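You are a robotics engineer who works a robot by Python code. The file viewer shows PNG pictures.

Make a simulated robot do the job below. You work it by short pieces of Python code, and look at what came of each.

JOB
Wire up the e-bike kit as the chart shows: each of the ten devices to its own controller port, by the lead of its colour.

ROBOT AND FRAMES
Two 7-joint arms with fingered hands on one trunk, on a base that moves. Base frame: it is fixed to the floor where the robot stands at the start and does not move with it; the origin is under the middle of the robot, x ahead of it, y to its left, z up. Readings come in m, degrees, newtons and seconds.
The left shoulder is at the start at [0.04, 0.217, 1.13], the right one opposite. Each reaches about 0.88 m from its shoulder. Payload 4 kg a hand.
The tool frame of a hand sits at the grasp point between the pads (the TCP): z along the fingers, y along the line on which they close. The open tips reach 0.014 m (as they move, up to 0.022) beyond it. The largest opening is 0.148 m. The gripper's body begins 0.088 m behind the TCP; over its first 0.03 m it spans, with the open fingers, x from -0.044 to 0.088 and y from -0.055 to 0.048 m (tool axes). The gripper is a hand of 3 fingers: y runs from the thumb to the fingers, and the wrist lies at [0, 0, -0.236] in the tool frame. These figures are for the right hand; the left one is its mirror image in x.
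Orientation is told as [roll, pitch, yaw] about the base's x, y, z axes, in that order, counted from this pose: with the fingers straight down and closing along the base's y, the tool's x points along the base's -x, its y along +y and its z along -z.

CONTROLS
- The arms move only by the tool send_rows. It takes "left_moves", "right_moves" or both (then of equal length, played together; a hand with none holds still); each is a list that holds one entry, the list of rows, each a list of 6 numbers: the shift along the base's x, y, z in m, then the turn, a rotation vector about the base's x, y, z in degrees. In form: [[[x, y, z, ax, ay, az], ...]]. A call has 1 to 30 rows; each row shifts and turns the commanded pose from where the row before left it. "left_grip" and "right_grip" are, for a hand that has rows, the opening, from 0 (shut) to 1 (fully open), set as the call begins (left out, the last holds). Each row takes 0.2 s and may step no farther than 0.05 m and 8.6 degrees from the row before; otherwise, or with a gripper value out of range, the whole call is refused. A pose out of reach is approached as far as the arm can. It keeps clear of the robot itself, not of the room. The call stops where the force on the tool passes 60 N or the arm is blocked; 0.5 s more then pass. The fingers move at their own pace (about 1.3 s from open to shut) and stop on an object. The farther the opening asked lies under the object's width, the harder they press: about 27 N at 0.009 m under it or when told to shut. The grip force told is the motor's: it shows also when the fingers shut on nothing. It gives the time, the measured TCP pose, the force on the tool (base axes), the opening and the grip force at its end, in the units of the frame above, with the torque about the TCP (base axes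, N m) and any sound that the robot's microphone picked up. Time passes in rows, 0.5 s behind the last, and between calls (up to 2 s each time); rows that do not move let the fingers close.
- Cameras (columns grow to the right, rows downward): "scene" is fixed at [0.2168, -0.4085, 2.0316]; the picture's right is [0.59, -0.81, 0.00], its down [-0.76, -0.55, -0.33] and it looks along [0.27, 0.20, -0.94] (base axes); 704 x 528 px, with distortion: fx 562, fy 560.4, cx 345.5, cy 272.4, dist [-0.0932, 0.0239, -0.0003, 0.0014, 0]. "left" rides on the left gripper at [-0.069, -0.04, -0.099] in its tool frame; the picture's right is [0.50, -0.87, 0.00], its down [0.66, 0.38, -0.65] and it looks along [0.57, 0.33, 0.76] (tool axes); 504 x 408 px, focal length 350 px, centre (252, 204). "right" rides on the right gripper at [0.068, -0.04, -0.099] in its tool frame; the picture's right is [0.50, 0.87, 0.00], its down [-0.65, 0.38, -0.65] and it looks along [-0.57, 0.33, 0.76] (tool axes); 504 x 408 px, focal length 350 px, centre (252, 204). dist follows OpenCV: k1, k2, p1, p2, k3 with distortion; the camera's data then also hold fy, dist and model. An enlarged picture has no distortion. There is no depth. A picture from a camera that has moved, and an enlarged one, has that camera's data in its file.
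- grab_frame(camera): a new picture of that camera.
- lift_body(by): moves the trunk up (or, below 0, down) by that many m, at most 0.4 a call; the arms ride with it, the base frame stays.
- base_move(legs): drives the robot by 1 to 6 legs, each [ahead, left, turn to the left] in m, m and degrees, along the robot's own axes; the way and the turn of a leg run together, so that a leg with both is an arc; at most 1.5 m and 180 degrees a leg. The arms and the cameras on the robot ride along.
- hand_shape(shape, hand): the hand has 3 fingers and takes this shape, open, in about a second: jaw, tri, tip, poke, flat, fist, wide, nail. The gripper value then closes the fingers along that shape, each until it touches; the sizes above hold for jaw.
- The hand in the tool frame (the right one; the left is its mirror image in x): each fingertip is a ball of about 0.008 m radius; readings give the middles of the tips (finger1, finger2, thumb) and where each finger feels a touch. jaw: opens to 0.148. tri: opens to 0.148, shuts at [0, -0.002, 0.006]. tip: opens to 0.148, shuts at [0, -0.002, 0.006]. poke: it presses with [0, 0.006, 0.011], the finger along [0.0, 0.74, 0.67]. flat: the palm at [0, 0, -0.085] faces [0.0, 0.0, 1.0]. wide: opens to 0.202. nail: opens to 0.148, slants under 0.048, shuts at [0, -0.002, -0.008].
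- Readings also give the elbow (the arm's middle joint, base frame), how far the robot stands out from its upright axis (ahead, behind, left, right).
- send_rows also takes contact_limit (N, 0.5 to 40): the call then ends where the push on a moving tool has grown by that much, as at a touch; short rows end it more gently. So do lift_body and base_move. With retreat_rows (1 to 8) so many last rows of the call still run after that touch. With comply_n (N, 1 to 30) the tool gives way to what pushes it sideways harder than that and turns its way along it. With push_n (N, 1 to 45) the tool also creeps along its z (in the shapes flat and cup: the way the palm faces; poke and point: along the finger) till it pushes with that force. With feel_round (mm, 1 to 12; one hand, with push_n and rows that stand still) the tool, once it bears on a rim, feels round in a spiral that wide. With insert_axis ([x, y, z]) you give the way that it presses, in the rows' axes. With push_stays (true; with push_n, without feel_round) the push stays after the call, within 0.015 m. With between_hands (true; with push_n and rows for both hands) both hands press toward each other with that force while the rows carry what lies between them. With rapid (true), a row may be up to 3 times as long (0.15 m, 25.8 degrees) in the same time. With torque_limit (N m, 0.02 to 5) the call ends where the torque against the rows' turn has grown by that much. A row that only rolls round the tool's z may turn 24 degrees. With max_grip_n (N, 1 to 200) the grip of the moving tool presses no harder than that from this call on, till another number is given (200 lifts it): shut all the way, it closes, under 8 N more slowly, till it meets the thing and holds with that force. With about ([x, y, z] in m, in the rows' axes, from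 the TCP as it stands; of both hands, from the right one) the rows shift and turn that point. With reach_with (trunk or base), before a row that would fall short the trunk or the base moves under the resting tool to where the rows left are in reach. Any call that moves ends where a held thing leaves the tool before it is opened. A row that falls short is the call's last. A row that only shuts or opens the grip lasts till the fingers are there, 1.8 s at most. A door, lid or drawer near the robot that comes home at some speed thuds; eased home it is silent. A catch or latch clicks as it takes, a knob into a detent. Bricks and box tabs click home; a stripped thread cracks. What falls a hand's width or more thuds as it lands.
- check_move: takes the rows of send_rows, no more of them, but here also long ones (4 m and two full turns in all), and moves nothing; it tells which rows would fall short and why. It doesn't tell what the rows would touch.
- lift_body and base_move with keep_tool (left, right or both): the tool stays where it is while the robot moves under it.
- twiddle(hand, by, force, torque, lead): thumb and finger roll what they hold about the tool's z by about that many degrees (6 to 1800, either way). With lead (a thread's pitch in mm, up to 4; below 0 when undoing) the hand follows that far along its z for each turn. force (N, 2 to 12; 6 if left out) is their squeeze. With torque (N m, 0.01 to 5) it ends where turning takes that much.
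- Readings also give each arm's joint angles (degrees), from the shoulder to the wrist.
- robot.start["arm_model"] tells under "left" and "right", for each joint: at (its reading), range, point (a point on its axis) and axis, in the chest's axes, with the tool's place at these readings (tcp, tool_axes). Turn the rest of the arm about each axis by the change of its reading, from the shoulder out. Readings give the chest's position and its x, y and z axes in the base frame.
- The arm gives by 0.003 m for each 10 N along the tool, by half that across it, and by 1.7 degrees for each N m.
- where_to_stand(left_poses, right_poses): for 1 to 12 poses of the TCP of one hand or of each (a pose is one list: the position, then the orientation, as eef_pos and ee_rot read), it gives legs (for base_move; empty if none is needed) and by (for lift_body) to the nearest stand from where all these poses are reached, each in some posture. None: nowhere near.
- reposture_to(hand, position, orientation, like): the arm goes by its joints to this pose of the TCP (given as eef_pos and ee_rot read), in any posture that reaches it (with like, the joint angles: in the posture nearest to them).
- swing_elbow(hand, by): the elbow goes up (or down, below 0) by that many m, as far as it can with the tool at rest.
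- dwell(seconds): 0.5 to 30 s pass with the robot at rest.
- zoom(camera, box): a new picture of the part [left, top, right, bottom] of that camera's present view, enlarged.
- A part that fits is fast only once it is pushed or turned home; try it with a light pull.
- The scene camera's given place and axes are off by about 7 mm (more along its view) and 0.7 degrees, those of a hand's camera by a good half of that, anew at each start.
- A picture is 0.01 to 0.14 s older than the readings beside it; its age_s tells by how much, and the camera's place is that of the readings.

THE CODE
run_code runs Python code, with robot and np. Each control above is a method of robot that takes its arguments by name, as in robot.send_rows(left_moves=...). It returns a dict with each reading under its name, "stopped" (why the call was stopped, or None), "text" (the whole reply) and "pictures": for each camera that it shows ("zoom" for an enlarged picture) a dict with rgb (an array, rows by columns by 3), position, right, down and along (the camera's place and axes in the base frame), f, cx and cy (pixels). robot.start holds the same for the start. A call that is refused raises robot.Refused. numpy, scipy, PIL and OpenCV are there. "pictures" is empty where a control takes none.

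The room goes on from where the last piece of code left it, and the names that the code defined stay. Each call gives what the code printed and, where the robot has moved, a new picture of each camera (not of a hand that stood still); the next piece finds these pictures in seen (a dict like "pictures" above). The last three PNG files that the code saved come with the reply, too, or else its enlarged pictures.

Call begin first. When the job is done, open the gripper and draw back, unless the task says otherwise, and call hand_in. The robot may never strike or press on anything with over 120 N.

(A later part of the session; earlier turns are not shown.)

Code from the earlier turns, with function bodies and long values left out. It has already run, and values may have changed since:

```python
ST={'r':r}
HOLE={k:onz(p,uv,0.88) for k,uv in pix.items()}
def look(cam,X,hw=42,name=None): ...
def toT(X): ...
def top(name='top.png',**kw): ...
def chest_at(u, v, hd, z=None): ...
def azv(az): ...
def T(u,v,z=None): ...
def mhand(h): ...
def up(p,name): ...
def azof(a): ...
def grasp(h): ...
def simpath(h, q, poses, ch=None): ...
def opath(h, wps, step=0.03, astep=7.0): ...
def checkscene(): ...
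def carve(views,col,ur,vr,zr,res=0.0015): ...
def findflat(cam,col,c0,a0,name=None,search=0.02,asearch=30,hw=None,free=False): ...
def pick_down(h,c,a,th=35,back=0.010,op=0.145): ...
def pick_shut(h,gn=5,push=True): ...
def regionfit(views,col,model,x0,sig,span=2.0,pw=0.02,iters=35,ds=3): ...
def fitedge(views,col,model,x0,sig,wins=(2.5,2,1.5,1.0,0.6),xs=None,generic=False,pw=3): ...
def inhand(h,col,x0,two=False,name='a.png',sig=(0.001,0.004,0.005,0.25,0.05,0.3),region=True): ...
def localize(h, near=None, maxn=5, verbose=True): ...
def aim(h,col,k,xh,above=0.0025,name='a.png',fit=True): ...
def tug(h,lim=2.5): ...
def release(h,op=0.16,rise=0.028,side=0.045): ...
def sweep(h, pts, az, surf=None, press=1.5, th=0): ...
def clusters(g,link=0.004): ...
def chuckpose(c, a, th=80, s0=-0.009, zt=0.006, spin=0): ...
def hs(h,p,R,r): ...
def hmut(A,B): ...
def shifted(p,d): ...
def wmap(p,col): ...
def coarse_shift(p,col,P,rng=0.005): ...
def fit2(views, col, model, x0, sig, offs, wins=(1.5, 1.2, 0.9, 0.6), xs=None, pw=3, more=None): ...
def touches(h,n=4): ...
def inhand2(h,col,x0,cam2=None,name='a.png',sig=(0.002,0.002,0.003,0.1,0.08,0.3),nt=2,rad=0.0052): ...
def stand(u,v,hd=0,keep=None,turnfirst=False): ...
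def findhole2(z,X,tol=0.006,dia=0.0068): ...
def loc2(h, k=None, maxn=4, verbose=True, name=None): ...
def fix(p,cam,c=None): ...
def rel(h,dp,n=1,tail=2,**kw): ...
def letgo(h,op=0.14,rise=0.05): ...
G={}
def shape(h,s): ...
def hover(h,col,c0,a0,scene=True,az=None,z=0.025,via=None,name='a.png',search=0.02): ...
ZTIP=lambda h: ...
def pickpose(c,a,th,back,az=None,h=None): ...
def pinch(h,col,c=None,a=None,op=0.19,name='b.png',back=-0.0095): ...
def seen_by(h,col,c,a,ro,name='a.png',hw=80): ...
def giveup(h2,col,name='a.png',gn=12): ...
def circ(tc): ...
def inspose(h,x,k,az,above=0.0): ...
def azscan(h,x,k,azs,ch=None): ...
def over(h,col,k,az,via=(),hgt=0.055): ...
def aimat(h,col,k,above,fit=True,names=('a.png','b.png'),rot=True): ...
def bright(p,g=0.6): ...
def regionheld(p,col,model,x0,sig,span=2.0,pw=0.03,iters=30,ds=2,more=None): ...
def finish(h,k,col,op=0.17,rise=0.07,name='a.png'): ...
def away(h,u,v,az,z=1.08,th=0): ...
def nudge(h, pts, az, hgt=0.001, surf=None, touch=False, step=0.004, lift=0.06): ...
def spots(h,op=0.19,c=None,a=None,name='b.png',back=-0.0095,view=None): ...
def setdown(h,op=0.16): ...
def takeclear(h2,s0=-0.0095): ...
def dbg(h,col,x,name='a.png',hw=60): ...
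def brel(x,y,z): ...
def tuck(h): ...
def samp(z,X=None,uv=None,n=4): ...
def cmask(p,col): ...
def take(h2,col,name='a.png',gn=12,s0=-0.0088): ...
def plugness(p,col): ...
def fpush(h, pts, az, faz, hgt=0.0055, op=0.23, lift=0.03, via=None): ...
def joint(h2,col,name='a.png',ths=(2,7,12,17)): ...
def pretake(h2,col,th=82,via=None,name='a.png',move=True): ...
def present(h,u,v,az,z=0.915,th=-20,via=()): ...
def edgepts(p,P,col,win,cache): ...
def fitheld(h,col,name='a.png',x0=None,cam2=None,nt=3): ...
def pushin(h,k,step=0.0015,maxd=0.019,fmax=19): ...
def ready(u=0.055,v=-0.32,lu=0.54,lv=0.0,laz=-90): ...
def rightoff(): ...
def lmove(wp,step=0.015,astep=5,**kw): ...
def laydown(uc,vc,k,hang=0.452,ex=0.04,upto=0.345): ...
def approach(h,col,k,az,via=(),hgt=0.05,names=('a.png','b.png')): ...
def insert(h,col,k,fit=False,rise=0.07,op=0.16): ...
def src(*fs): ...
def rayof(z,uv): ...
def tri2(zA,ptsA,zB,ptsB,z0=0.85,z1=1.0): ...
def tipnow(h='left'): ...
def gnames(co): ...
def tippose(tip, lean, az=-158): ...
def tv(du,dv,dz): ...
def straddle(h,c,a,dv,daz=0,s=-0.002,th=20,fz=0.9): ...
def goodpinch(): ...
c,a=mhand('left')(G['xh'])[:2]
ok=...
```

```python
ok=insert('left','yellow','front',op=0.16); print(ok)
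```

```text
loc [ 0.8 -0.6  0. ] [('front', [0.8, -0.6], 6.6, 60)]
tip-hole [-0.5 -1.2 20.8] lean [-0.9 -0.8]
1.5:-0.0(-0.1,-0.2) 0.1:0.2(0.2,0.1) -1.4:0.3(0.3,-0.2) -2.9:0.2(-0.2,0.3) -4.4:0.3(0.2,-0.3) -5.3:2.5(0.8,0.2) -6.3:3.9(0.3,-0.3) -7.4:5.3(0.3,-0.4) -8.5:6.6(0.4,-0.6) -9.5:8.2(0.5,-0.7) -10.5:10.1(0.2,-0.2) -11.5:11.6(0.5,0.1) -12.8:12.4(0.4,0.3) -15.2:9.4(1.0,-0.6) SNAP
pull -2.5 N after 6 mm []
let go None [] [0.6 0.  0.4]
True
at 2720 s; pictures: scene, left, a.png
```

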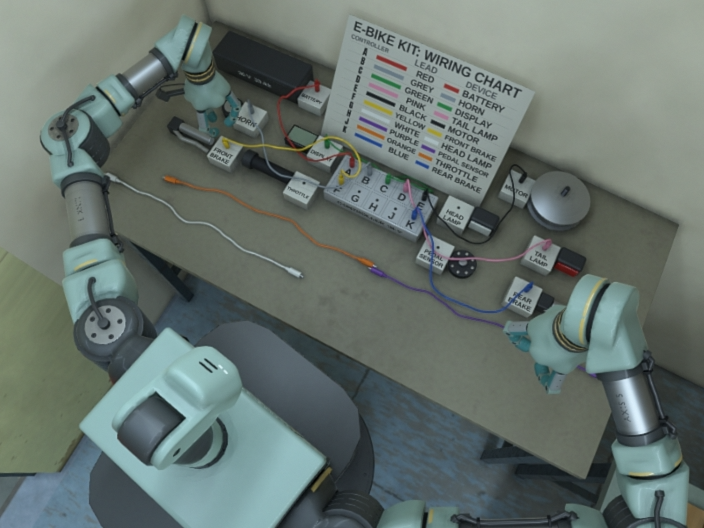

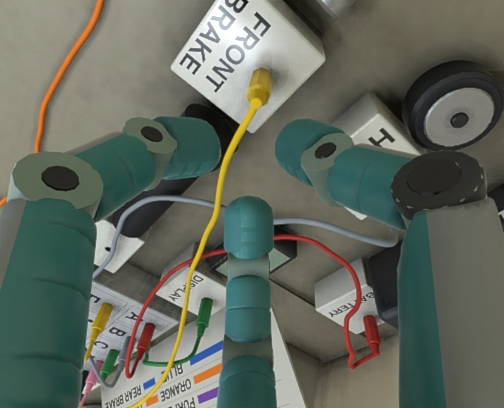

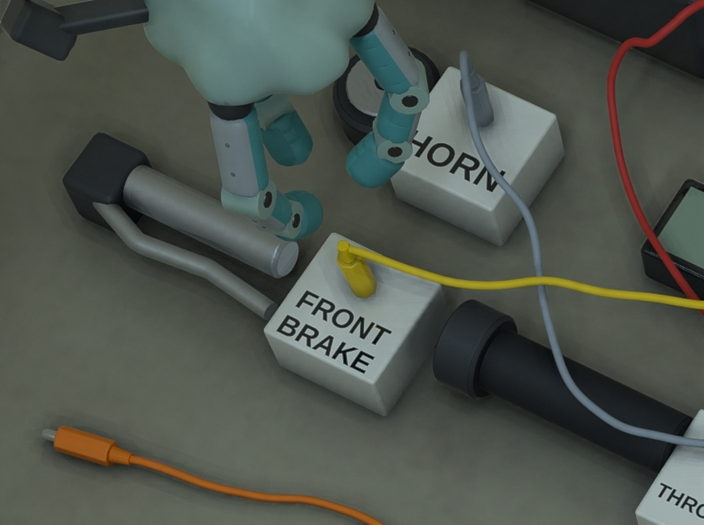

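```python
ok=away('left',0.53,0.08,20,z=1.13); print(ok)
if ok: ok=away('left',0.50,-0.12,-90,z=1.13)
if ok: stand(0.057,-0.48,-8,keep='left')
top('top.png'); checkscene()
look('right',T(0.72,-0.08,0.95),70,'a.png')
```

```text
True
base [ 0.056 -0.481 -8.1  ]
[('J', 0.1), ('H', 0.1), ('G', 0.1), ('pedal', 0.1), ('head', 0.1), ('throttle', 0.6)]
at 2735 s; pictures: scene, right, left, top.png, a.png
```

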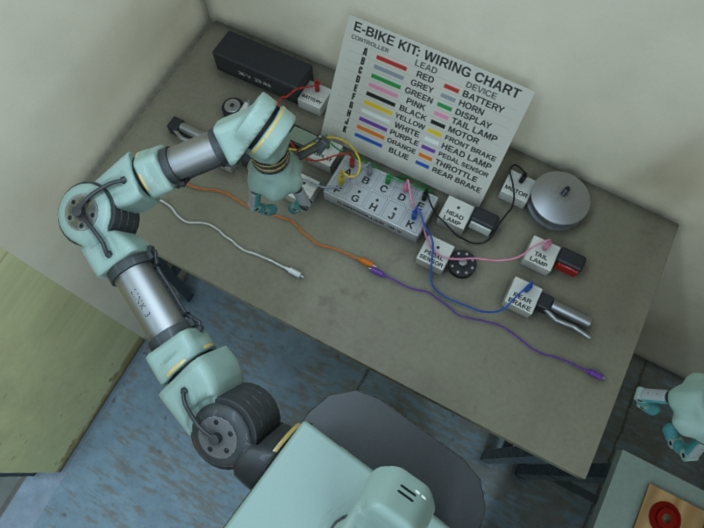

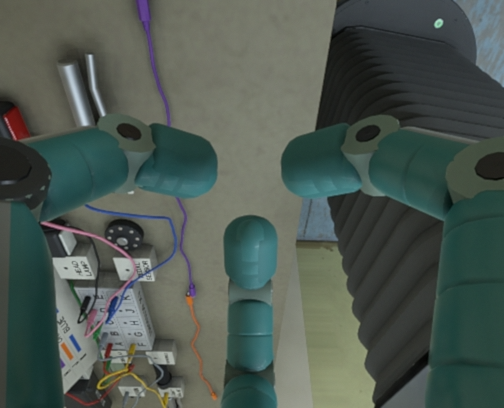

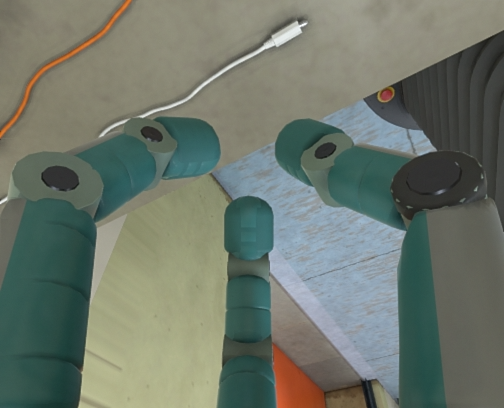

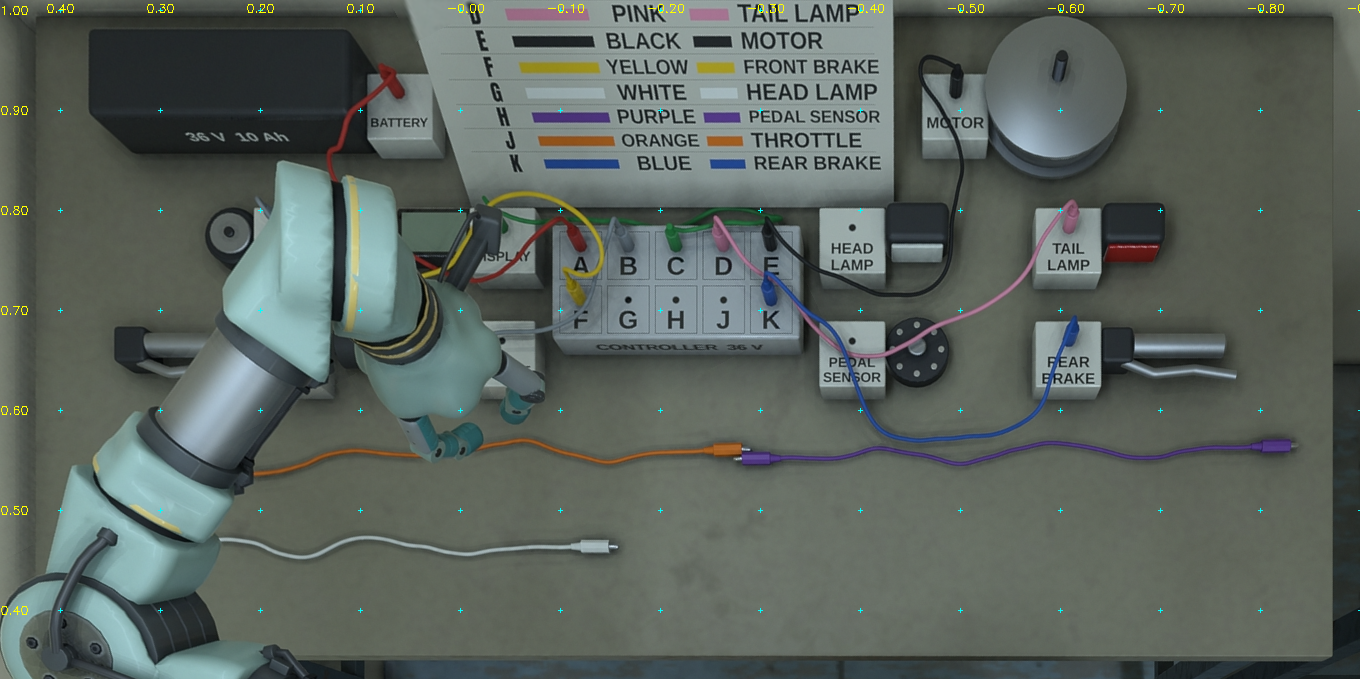

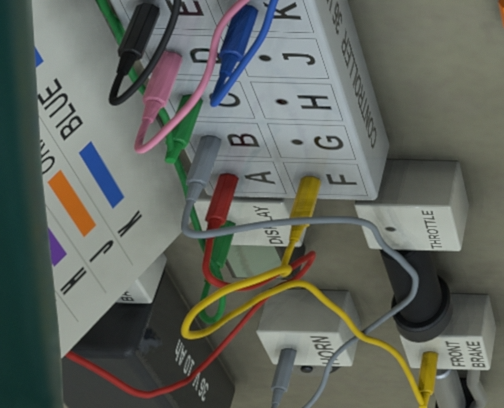

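```python
ok=hover('right','purple',T(0.564,-0.815),azv(-90),az=-90,via=[(T(0.53,-0.82,1.05),-60,0)],name='a.png'); print(toT(G['c']),azof(G['a']))
spots('right',0.165,back=-0.0095)
```

```text
purple score 30/30 T [ 0.5617 -0.8132] ang -88.7 pitch 0.0 roll 3 err 0.03 [67] moved [-2.5  1.5]
purple score 29/30 T [ 0.563  -0.8137] ang -88.6 pitch -0.0 roll -1 err 0.03 [134] moved [ 1.3 -0.3]
q [  66.   41.  -73.   84. -142.  108.   87.]
[ 0.563  -0.8137  0.857 ] -88.64435012712025
at 2741 s; pictures: scene, right, a.png, b.png
```

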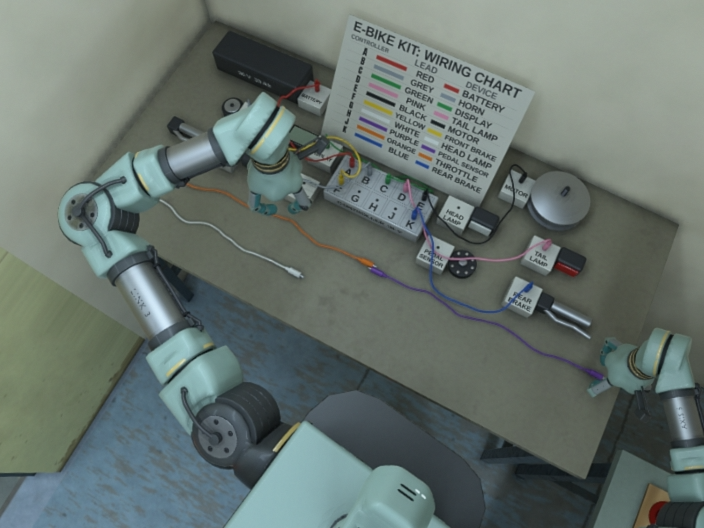

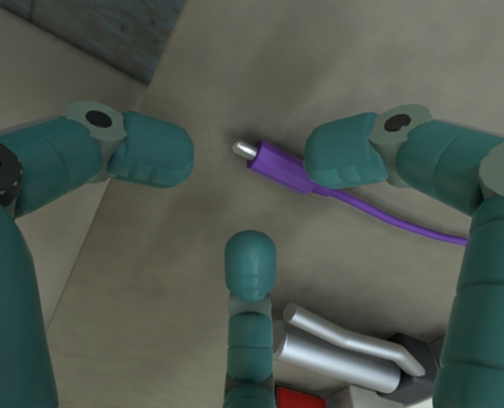

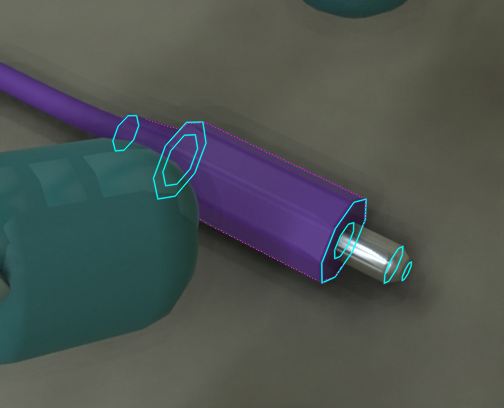

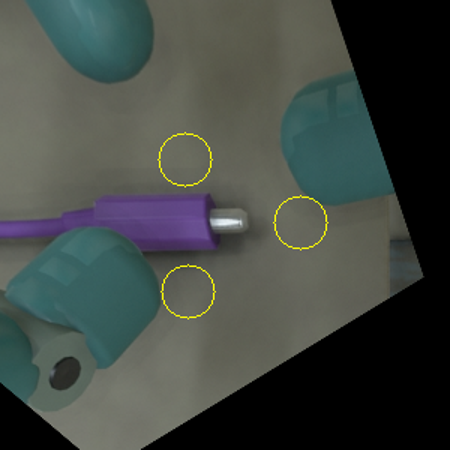

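```python
ok=pinch('right','purple',op=0.165,back=-0.0095); print(ok,G['x1'])
if ok and goodpinch():
    ok=present('right',0.46,-0.80,-100)
    if ok: ok=pretake('left','purple',via=[(T(0.52,-0.50,1.08),-100,35)])
    print(ok)
```

```text
down True tips z [6.3 6.6 6.5] [[0.0155, 0.0101, -0.0002], None, [0.0, -0.0204, 0.0004]]
shut [] tips z [6.4 6.4 6.3]
gap 0.0116 gf 4.1 tips [[11.7, 6.1, -9.1], [-11.0, 5.8, -9.1], [0.2, -12.4, -9.0]] touch [[7.5, 6.0, -6.8], [-8.3, 6.7, -6.0], [-0.7, -5.5, -8.3]]
[]
c(mm) [-0.2 16.7 -7.4] th -0.0 side 0.4 roll -6 err 0.04 [78] good 101
gap 0.0109 gf 4.8 tips [[11.7, 6.1, -9.1], [-11.7, 5.0, -7.7], [0.2, -12.4, -9.0]] touch [[7.3, 5.8, -7.9], [-6.6, 6.1, -8.0], [-0.5, -5.2, -7.9]]
True [-0.0002  0.0167 -0.0074 -0.0003  0.0062 -0.1079]
(np.float64(26.0), array([  96.305 ,   58.6696, -119.229 ,  108.3728,  -94.9525,   60.0666,  117.5845]), (172, 'rear_g', 5))
present True [-0.1 -0.2 -0.6] [  49.   58.  -53.  110. -126.  100.  106.] (223, 'table', 5)
gap 0.0107 gf 4.5 tips [[11.7, 6.1, -9.1], [-11.7, 5.0, -7.7], [0.2, -12.4, -9.0]] touch [[7.2, 5.8, -8.6], [-6.3, 6.1, -8.2], [0.3, -4.0, -8.0]]
(np.float64(27.4), array([  85.8108,    7.4725, -117.2596,   91.1147,  -10.8091,    6.4722,  -90.611 ]), (143, 'plug_rear', 5))
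joint c(mm) [-0.6 16.3 -7.2] th -2.6 side 3.9 roll -7 err 0.06 [78, 50] good 182 off [-0. -2. -2.]
clearances [7.4, 3.1, 3.0, 2.8] (np.float64(1.5), 'f2_0.5', 'f2_0') (np.float64(0.5), 'f2_0', 'f2_0')
arm (122, 'table', 2) [  57.   12.  -75.   93. -109.   46.  -40.]
True
at 2765 s; pictures: scene, right, left, b.png, a.png
```

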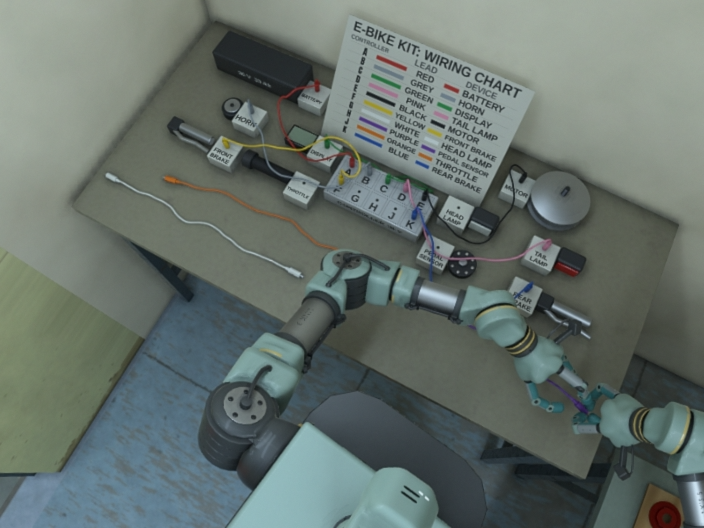

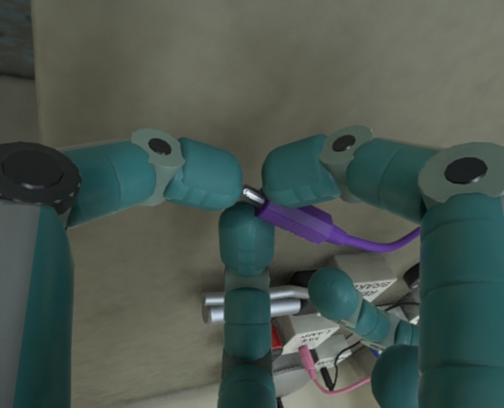

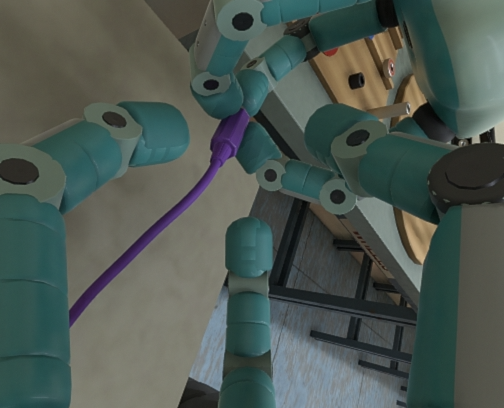

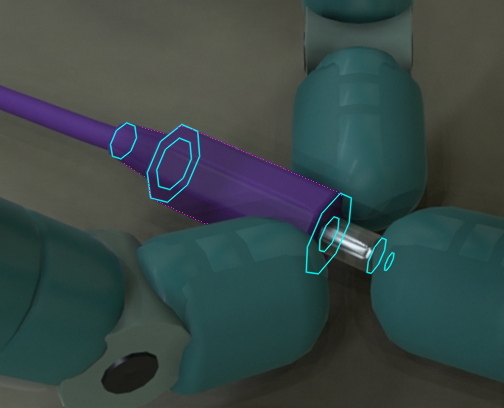

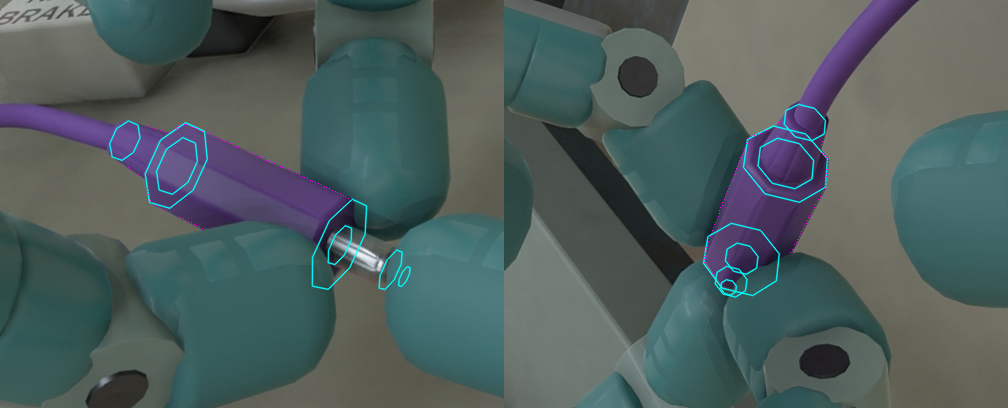

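```python
G['x1']=np.array(G['x1']); G['x1'][1]+=0.0014; G['x1'][4]=0.03
t0=np.degrees(G['x1'][3]); joint('left','purple','a.png',ths=(t0-3,t0,t0+3)); takeclear('left',-0.009)
```

```text
joint c(mm) [-0.9 16.7 -7. ] th -2.5 side 3.8 roll -7 err 0.05 [85, 48] good 186 off [-0.2 -2.4 -1.8]
clearances [7.5, 3.2, 3.2, 3.1] (np.float64(1.5), 'f2_0.5', 'f2_0') (np.float64(0.6), 'f2_0', 'f2_0')
at 2766 s; pictures: scene, a.png
```

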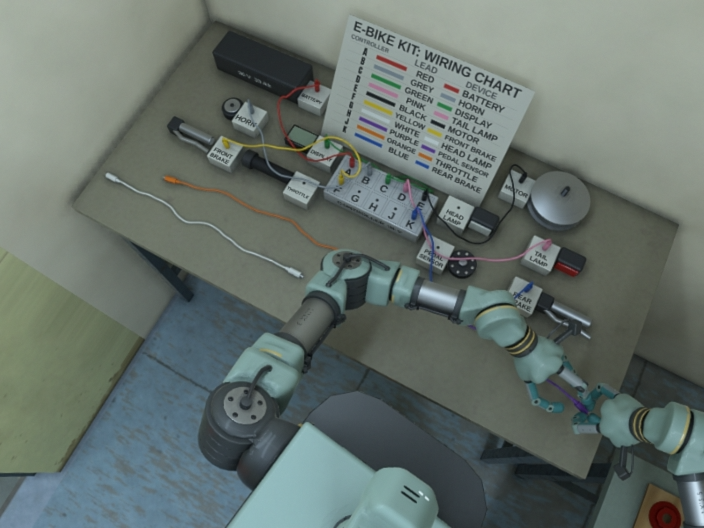

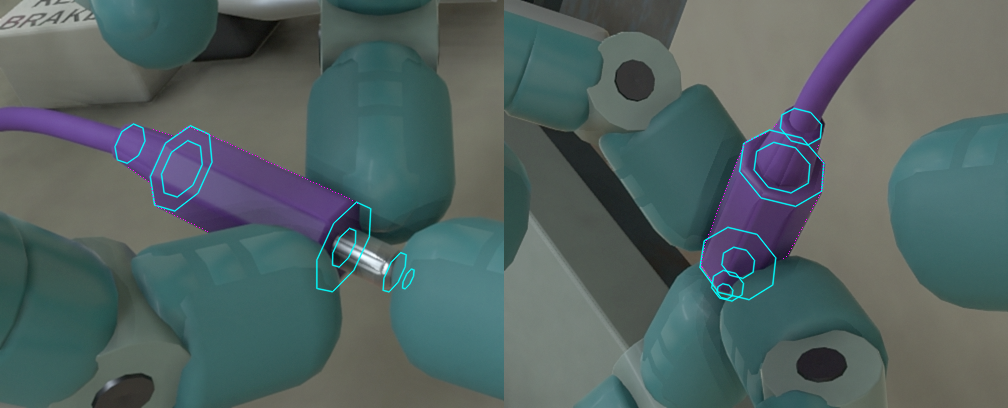

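```python
ok=take('left','purple',s0=-0.0097); print(ok)
if ok: ok=rightoff()
```

```text
gap 0.0086 gf 3.1 tips [[-10.5, 6.1, 6.1], [11.2, 6.6, 5.6], [0.3, -13.3, 5.7]] touch [[-6.5, 2.3, 6.4], [5.7, 2.6, 5.9], [0.1, -7.0, 6.8]]
[0.6 0.6 0.2] [-0.  -0.3  0.1]
gap 0.0087 gf 8.4 tips [[-10.1, 4.1, 5.7], [10.1, 5.3, 6.1], [0.3, -13.3, 5.7]] touch [[-6.5, 1.9, 5.9], [4.7, 1.7, 5.9], [1.3, -7.1, 5.3]]
c(mm) [-0.5 -1.3 13.7] th 83.2 side -1.0 roll -6 tip [-1.  -4.1 37. ] err 0.06 [81] good 88 grip at -7.7
True
tuck True [ 0.2531 -1.0102  1.3155] (404, 'table', 1)
at 2784 s; pictures: scene, right, left, a.png
```

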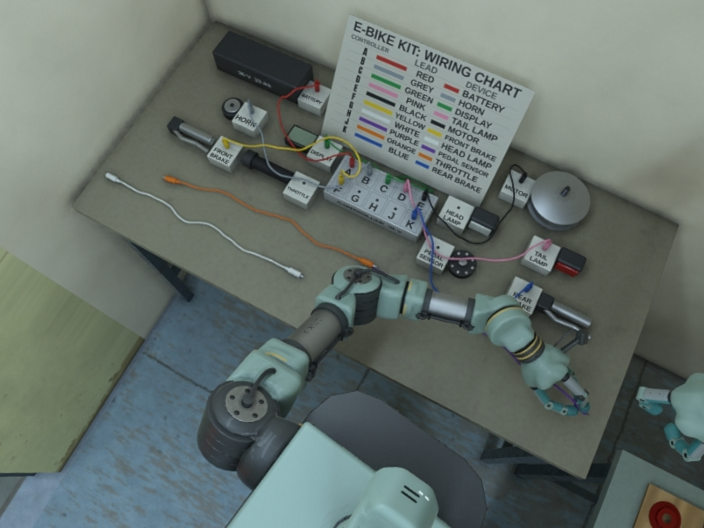

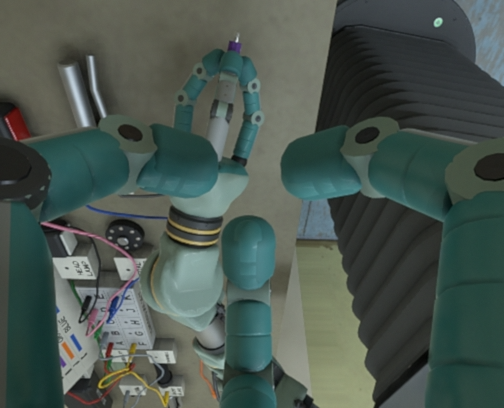

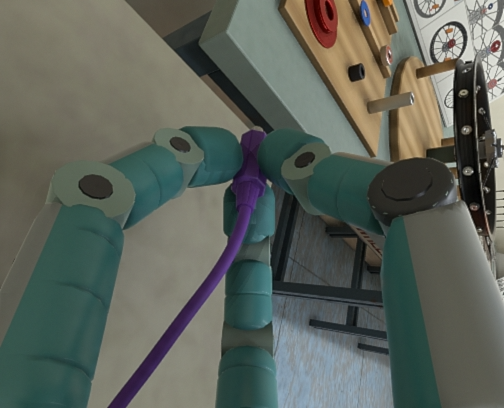

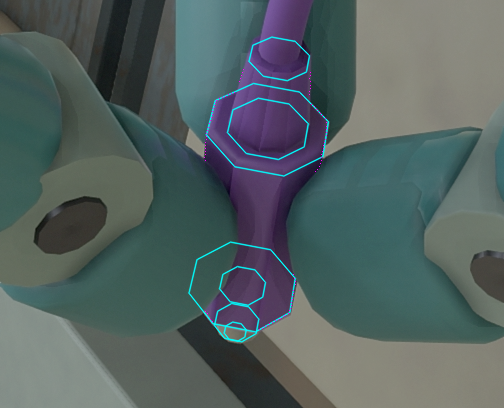

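```python
ok=lmove([(T(0.46,-0.76,1.02),-98,45),(T(0.46,-0.66,1.17),-80,5),(T(0.48,-0.48,1.28),-50,0)])
if ok: ok=lmove([(T(0.52,-0.37,1.31),-40,0),(T(0.53,-0.355,1.345),-40,0),(T(0.53,-0.355,1.385),-40,0)],step=0.006)
grasp('left')
```

```text
lmove True sim 21.3 (124, 'plug_rear', 5) | F [-0.3  0.4 -0.5] [128.  21. -91.  93. -97. 124. -10.] (411, 'table', 0)
lmove True sim 22.4 (400, 'table', 0) | F [ 0.2 -0.1 -0.2] [ 144.   27. -111.   72. -102.  142.  -44.] (408, 'bwall', 5)
gap 0.0087 gf 8.2 tips [[-10.1, 4.1, 5.7], [9.5, 5.8, 6.2], [0.3, -13.3, 5.7]] touch [[-5.8, 2.0, 5.8], [5.8, 1.9, 5.6], [0.2, -7.8, 6.6]]
at 2802 s; pictures: scene, left
```

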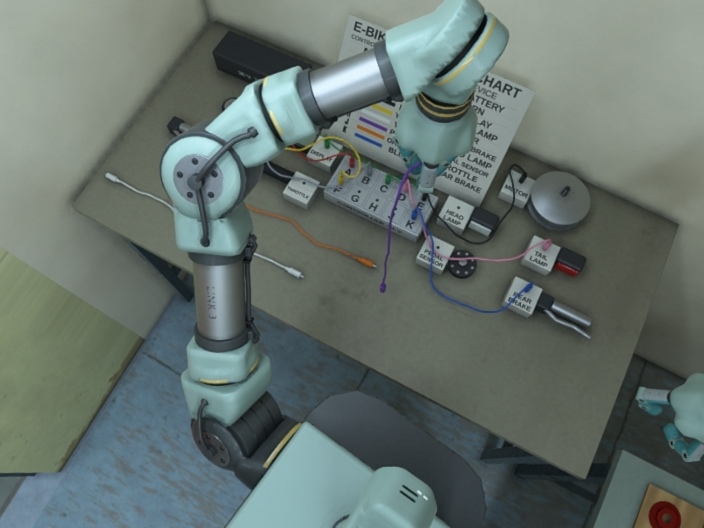

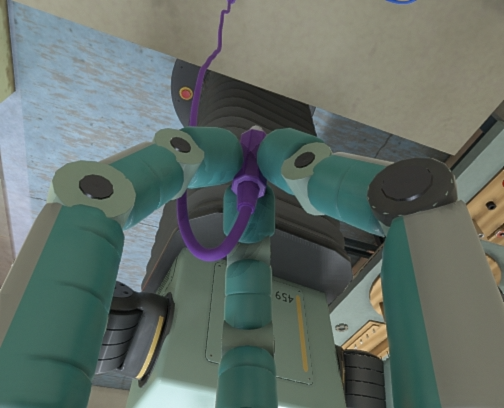

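```python
ok=lmove([(T(0.48,-0.53,1.385),55,0)],step=0.008,astep=4)
if ok:
    stand(0.07,-0.43,-35,keep='left')
    azscan('left',G['xh'],'H',range(30,106,15))
    ok=laydown(0.455,-0.605,'H'); print(ok)
top('top.png')
```

```text
lmove True sim 22.3 (406, 'bwall', 5) | F [ 0.3 -0.4 -0.4] [ 136.    7.  -91.   64. -108.  146.   70.] (429, 'table', 0)
base [  0.073  -0.431 -35.5  ]
30 [(9.0, 'plug_C', 'th_1.5')] [(np.float64(0.6), [104.0, 81.0, -123.0, 91.0, -105.0, 85.0, 48.0], (156, 'plug_C'))]
45 [(8.3, 'plug_B', 'th_1.5')] [(np.float64(0.6), [101.0, 82.0, -119.0, 92.0, -106.0, 84.0, 64.0], (157, 'plug_B'))]
60 [(13.6, 'plug_B', 'th_1.5')] [(np.float64(0.6), [102.0, 84.0, -121.0, 94.0, -106.0, 82.0, 80.0], (158, 'plug_B'))]
75 [(15.9, 'plug_D', 'f1_1.5')] [(np.float64(0.7), [105.0, 85.0, -123.0, 96.0, -107.0, 80.0, 97.0], (159, 'plug_B'))]
90 [(9.1, 'plug_C', 'f1_1')] [(np.float64(0.7), [101.0, 86.0, -119.0, 98.0, -110.0, 79.0, 114.0], (160, 'plug_B'))]
105 [(2.4, 'plug_C', 'f1_1')] [(np.float64(0.7), [103.0, 86.0, -120.0, 100.0, -112.0, 78.0, 131.0], (162, 'plug_B'))]
distance 0.449 heading 58
lmove True sim 16.2 (402, 'table', 0) | F [ 0.  -0.1 -0.4] [ 133.   18.  -88.   81. -106.  141.  106.] (400, 'table', 0)
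lmove True sim 23.1 (292, 'bwall', 5) | F [-0.2  0.3 -0.6] [ 116.   76. -101.  110. -117.  121.   84.] (296, 'bwall', 5)
True
at 2833 s; pictures: scene, right, left, top.png
```

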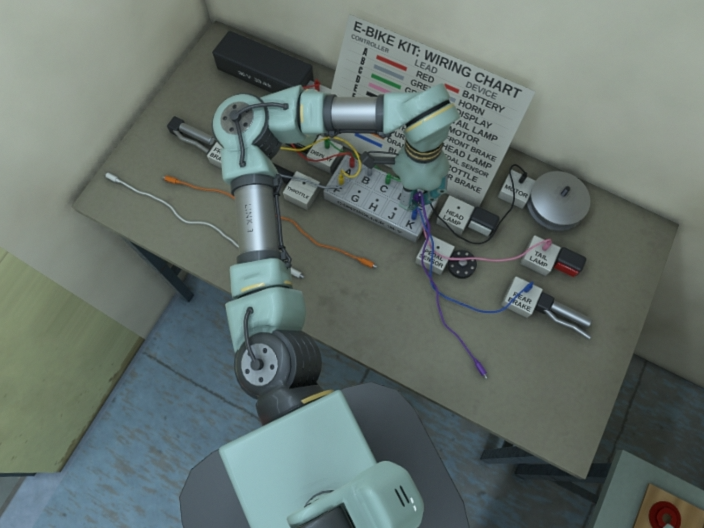

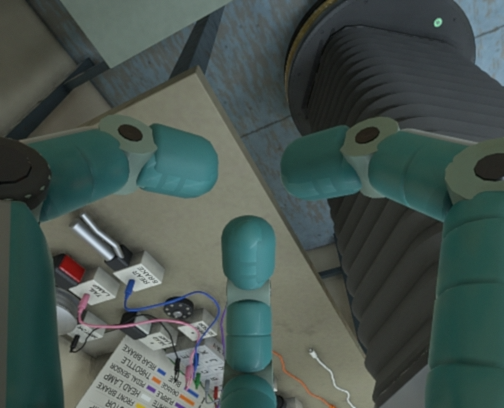

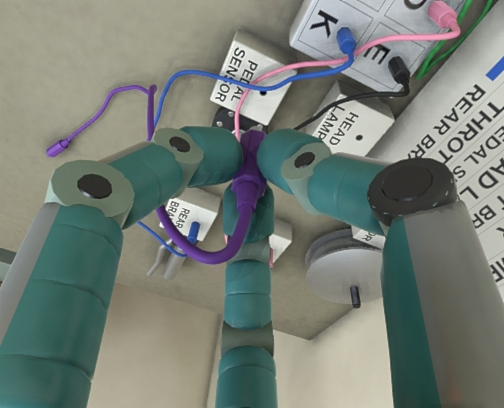

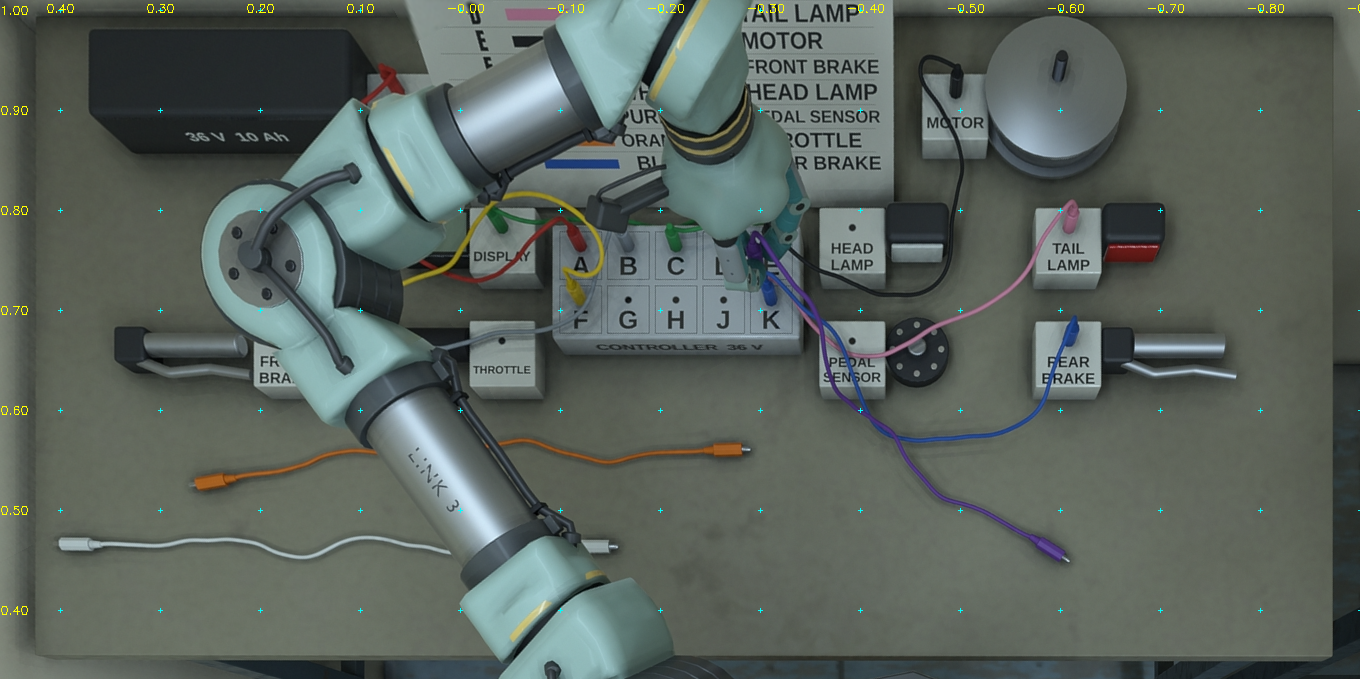

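```python
ok=approach('left','purple','H',68); print(ok,ST['good'])
```

```text
(np.float64(24.3), array([ 112.6354,   85.6798, -119.617 ,   96.8965, -111.8749,   94.7753,   84.8635]), (205, 'chart', 5))
arm (209, 'chart', 5) [ 100.   87. -105.   98. -114.   97.   84.]
loc [ 1.  -0.3  0. ] [('H', [1.0, -0.3], 6.5, 60)]
tip-hole [ 2.3 -0.1 50.6] lean [0.3 0.1]
c(mm) [-0.5 -0.9 14. ] th 85.1 side -1.0 roll -6 tip [-0.9 -2.9 37.4] err 0.06 [85] good 86 grip at -7.8
True 86
at 2841 s; pictures: scene, left, b.png, a.png
```

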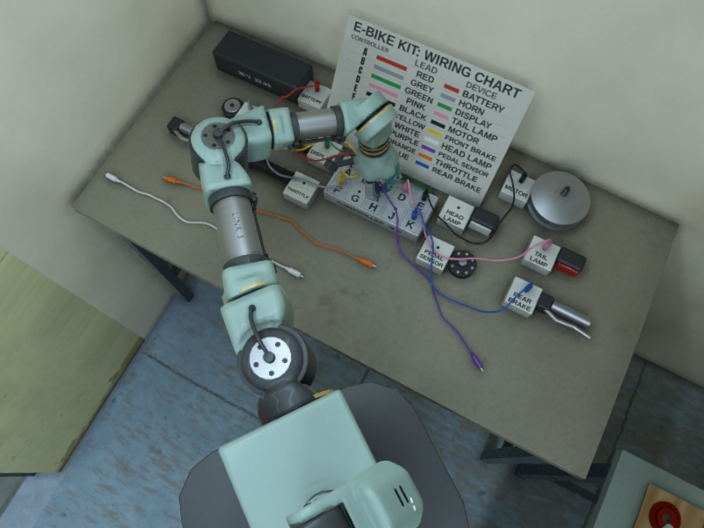

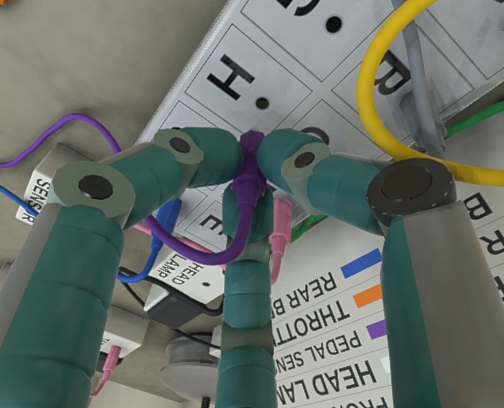

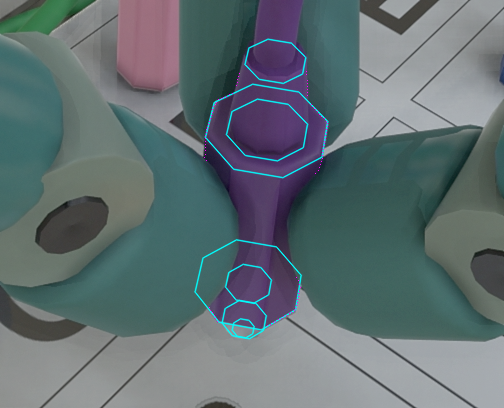

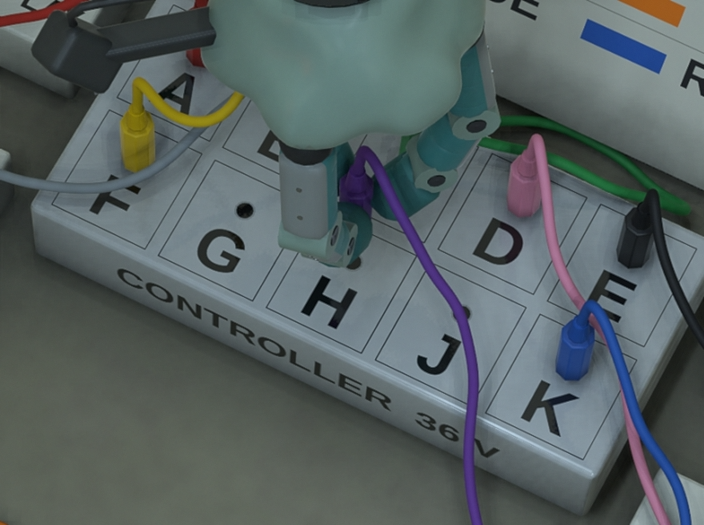

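```python
ok=insert('left','purple','H',op=0.15); print(ok)
```

```text
loc [ 0.5 -1.1  0.7] [('H', [0.7, -1.5], 6.5, 60), ('G', [0.8, -1.0], 6.5, 60), ('head', [1.4, -2.9], 6.8, 60)]
tip-hole [-0.4 -1.2 22.1] lean [-0.9 -2. ]
1.6:0.2(-0.1,-0.3) 0.0:0.0(-0.2,0.3) -1.5:-0.3(0.1,-0.6) -3.0:-0.2(0.3,-0.2) -4.0:1.8(0.9,-0.2) -5.1:3.0(0.6,-0.3) -5.9:5.4(0.3,0.5) -6.8:7.3(0.4,0.6) -8.2:7.8(0.3,1.0) -8.9:10.5(-0.0,0.9) -10.1:11.3(0.7,0.7) -12.1:9.7(0.1,1.0) SNAP
pull -2.8 N after 3 mm []
let go None [] [-0.4 -0.8 -0.6]
True
at 2862 s; pictures: scene, left, a.png
```

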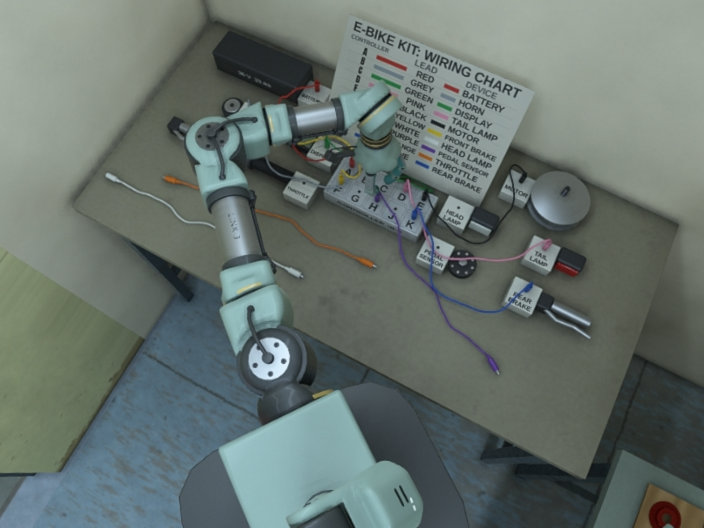

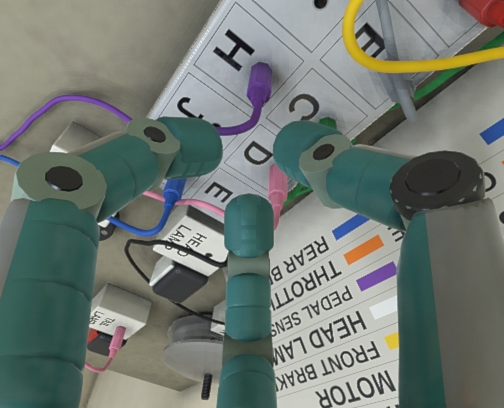

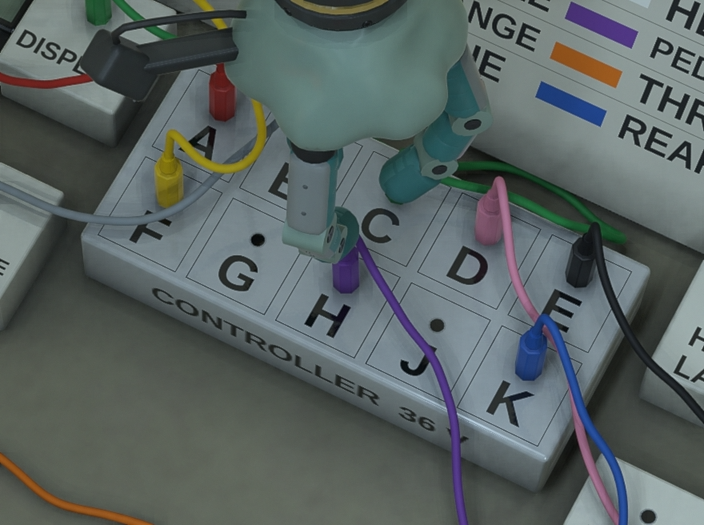

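```python
ok=away('left',0.54,-0.22,40,z=1.11); print(ok)
if ok:
    ok=away('left',0.50,-0.08,-60,z=1.13)
    stand(0.055,-0.25,0,keep='left')
    ok=away('left',0.52,0.10,-90,z=1.12)
top('top.png')
```

```text
True
base [ 0.053 -0.247 -0.4  ]
at 2881 s; pictures: scene, right, left, top.png
```

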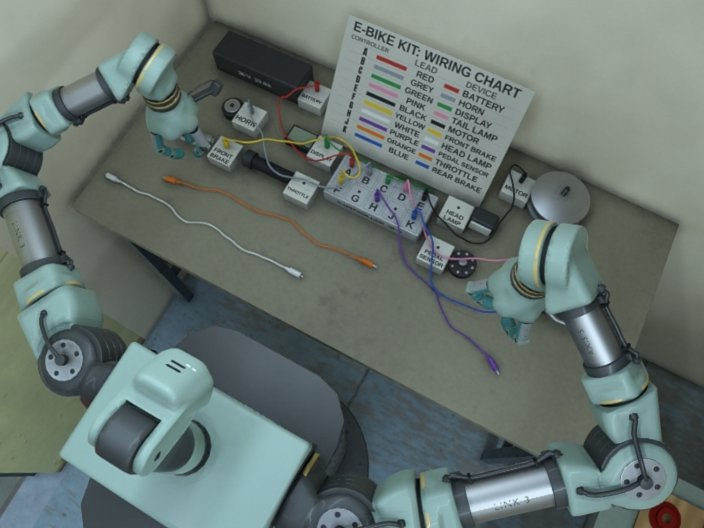

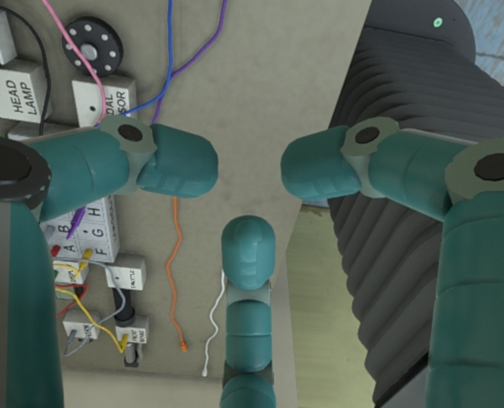

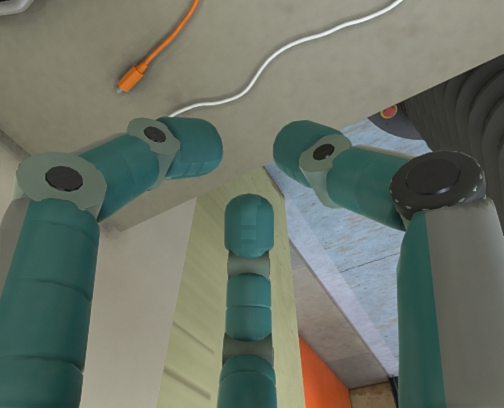

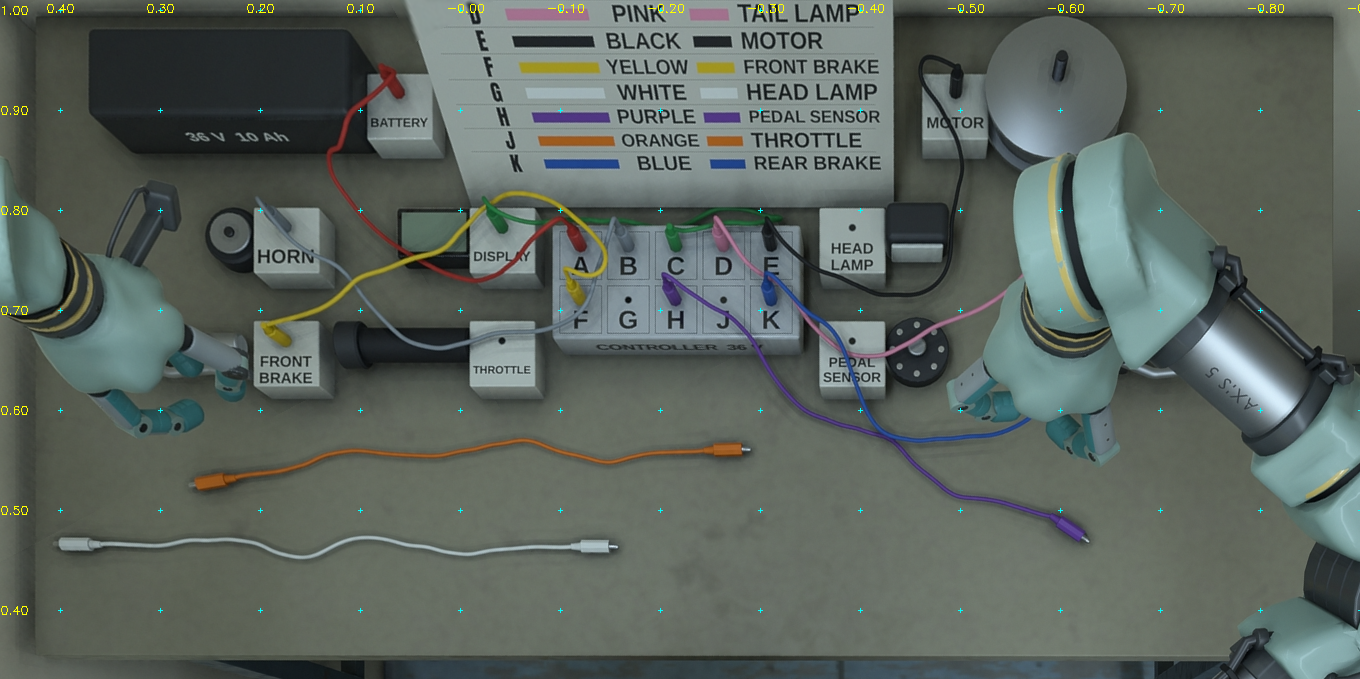

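```python
ok=hover('right','orange',T(0.56,-0.266),azv(-90),az=-90,via=[(T(0.52,-0.36,1.06),-60,0)],name='a.png'); print(toT(G['c']),azof(G['a']))
spots('right',0.165,back=-0.009)
```

```text
orange score 30/30 T [ 0.5579 -0.2692] ang -88.3 pitch -0.0 roll -3 err 0.07 [63] moved [-1.6 -3.5]
orange score 29/30 T [ 0.56   -0.2709] ang -88.4 pitch 0.0 roll 7 err 0.08 [133] moved [ 2.3 -1.4]
q [  70.   16.  -83.   88. -145.  111.  122.]
[ 0.56   -0.2709  0.8571] -88.3752841624557
at 2888 s; pictures: scene, right, a.png, b.png
```

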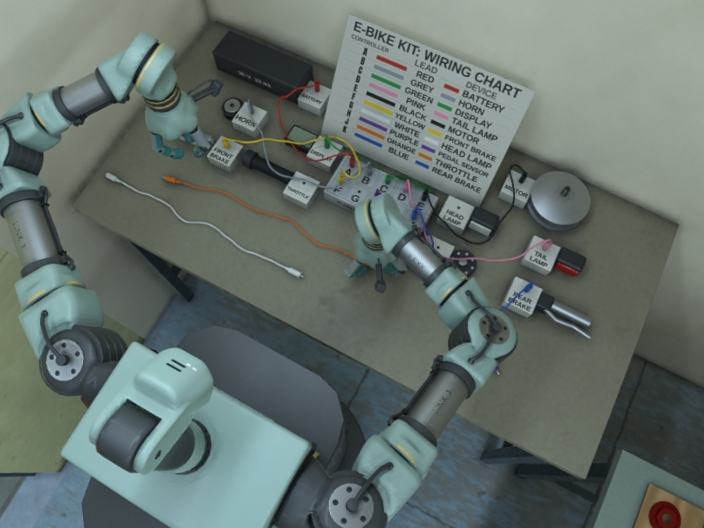

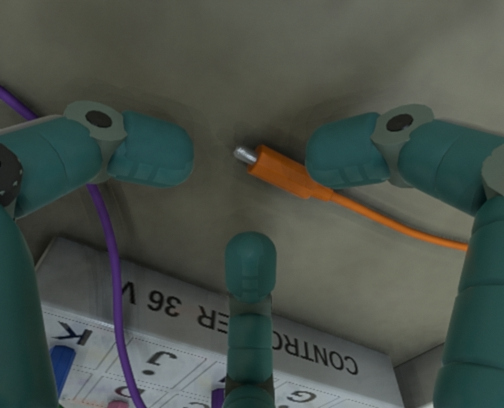

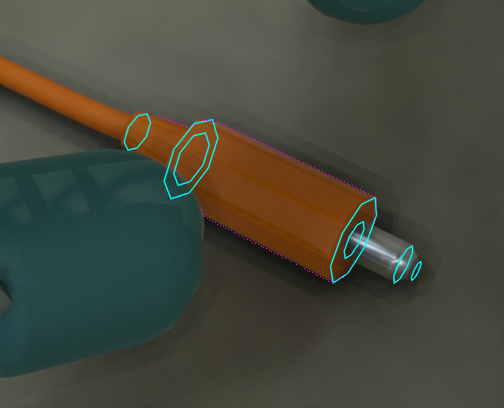

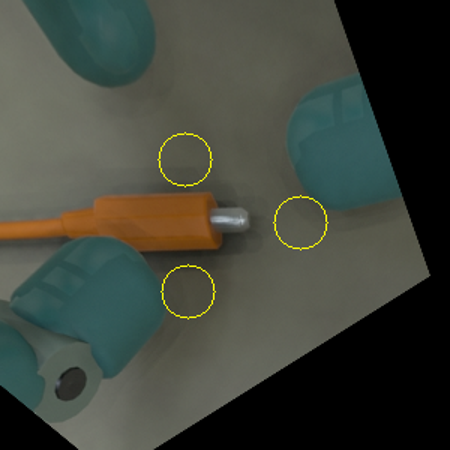

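```python
ok=pinch('right','orange',op=0.165,back=-0.009); print(ok,G['x1'])
if ok and goodpinch():
    ok=present('right',0.505,-0.34,-95)
    if ok: ok=pretake('left','orange',via=[(T(0.52,-0.10,1.08),-95,35)])
    print(ok)
```

```text
down True tips z [6.2 5.9 5.9] [[0.0142, 0.009, 0.0001], None, None]
shut [] tips z [8.8 8.4 7.4]
gap 0.0127 gf 5.1 tips [[12.1, 5.6, -9.6], [-11.6, 6.0, -9.3], [-0.5, -13.3, -8.4]] touch [[6.9, 5.4, -7.2], [-7.7, 6.0, -5.8], [-0.7, -7.5, -7.7]]
[]
c(mm) [-0.1 15.1 -8.2] th -1.2 side -1.3 roll -5 err 0.06 [75] good 100
gap 0.0119 gf 4.9 tips [[11.3, 6.0, -8.8], [-11.6, 6.0, -9.1], [-0.5, -13.3, -8.4]] touch [[6.0, 6.7, -8.2], [-7.0, 5.9, -7.2], [-0.7, -7.3, -8.6]]
True [-0.0001  0.0151 -0.0082 -0.0212 -0.0234 -0.0788]
(np.float64(22.0), array([  86.6536,   38.3299, -105.1276,  111.0708, -111.8429,   64.771 ,  149.2798]), (152, 'plug_K', 5))
present True [ 0.1  0.4 -0.2] [  58.   37.  -64.  112. -137.  102.  131.] (157, 'table', 2)
gap 0.0115 gf 4.7 tips [[11.3, 5.2, -8.3], [-11.9, 6.6, -8.6], [-0.5, -13.3, -8.4]] touch [[5.7, 6.9, -7.9], [-7.0, 6.3, -7.8], [-0.4, -6.9, -8.6]]
(np.float64(25.4), array([  88.5054,   30.383 , -121.5715,  100.023 ,   -4.876 ,   21.9036, -114.3497]), (89, 'lwall', 2))
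joint c(mm) [-0.4 15.7 -7. ] th -2.3 side -2.0 roll -10 err 0.04 [85, 52] good 210 off [ 1.8 -1.2 -0.4]
clearances [8.2, 4.0, 3.3, 3.2] (np.float64(2.1), 'f1_0.5', 'f1_0') (np.float64(0.8), 'f1_0', 'f1_0')
arm (81, 'table', 2) [  44.   29.  -52.  101. -104.   67.  -65.]
True
at 2909 s; pictures: scene, right, left, b.png, a.png
```

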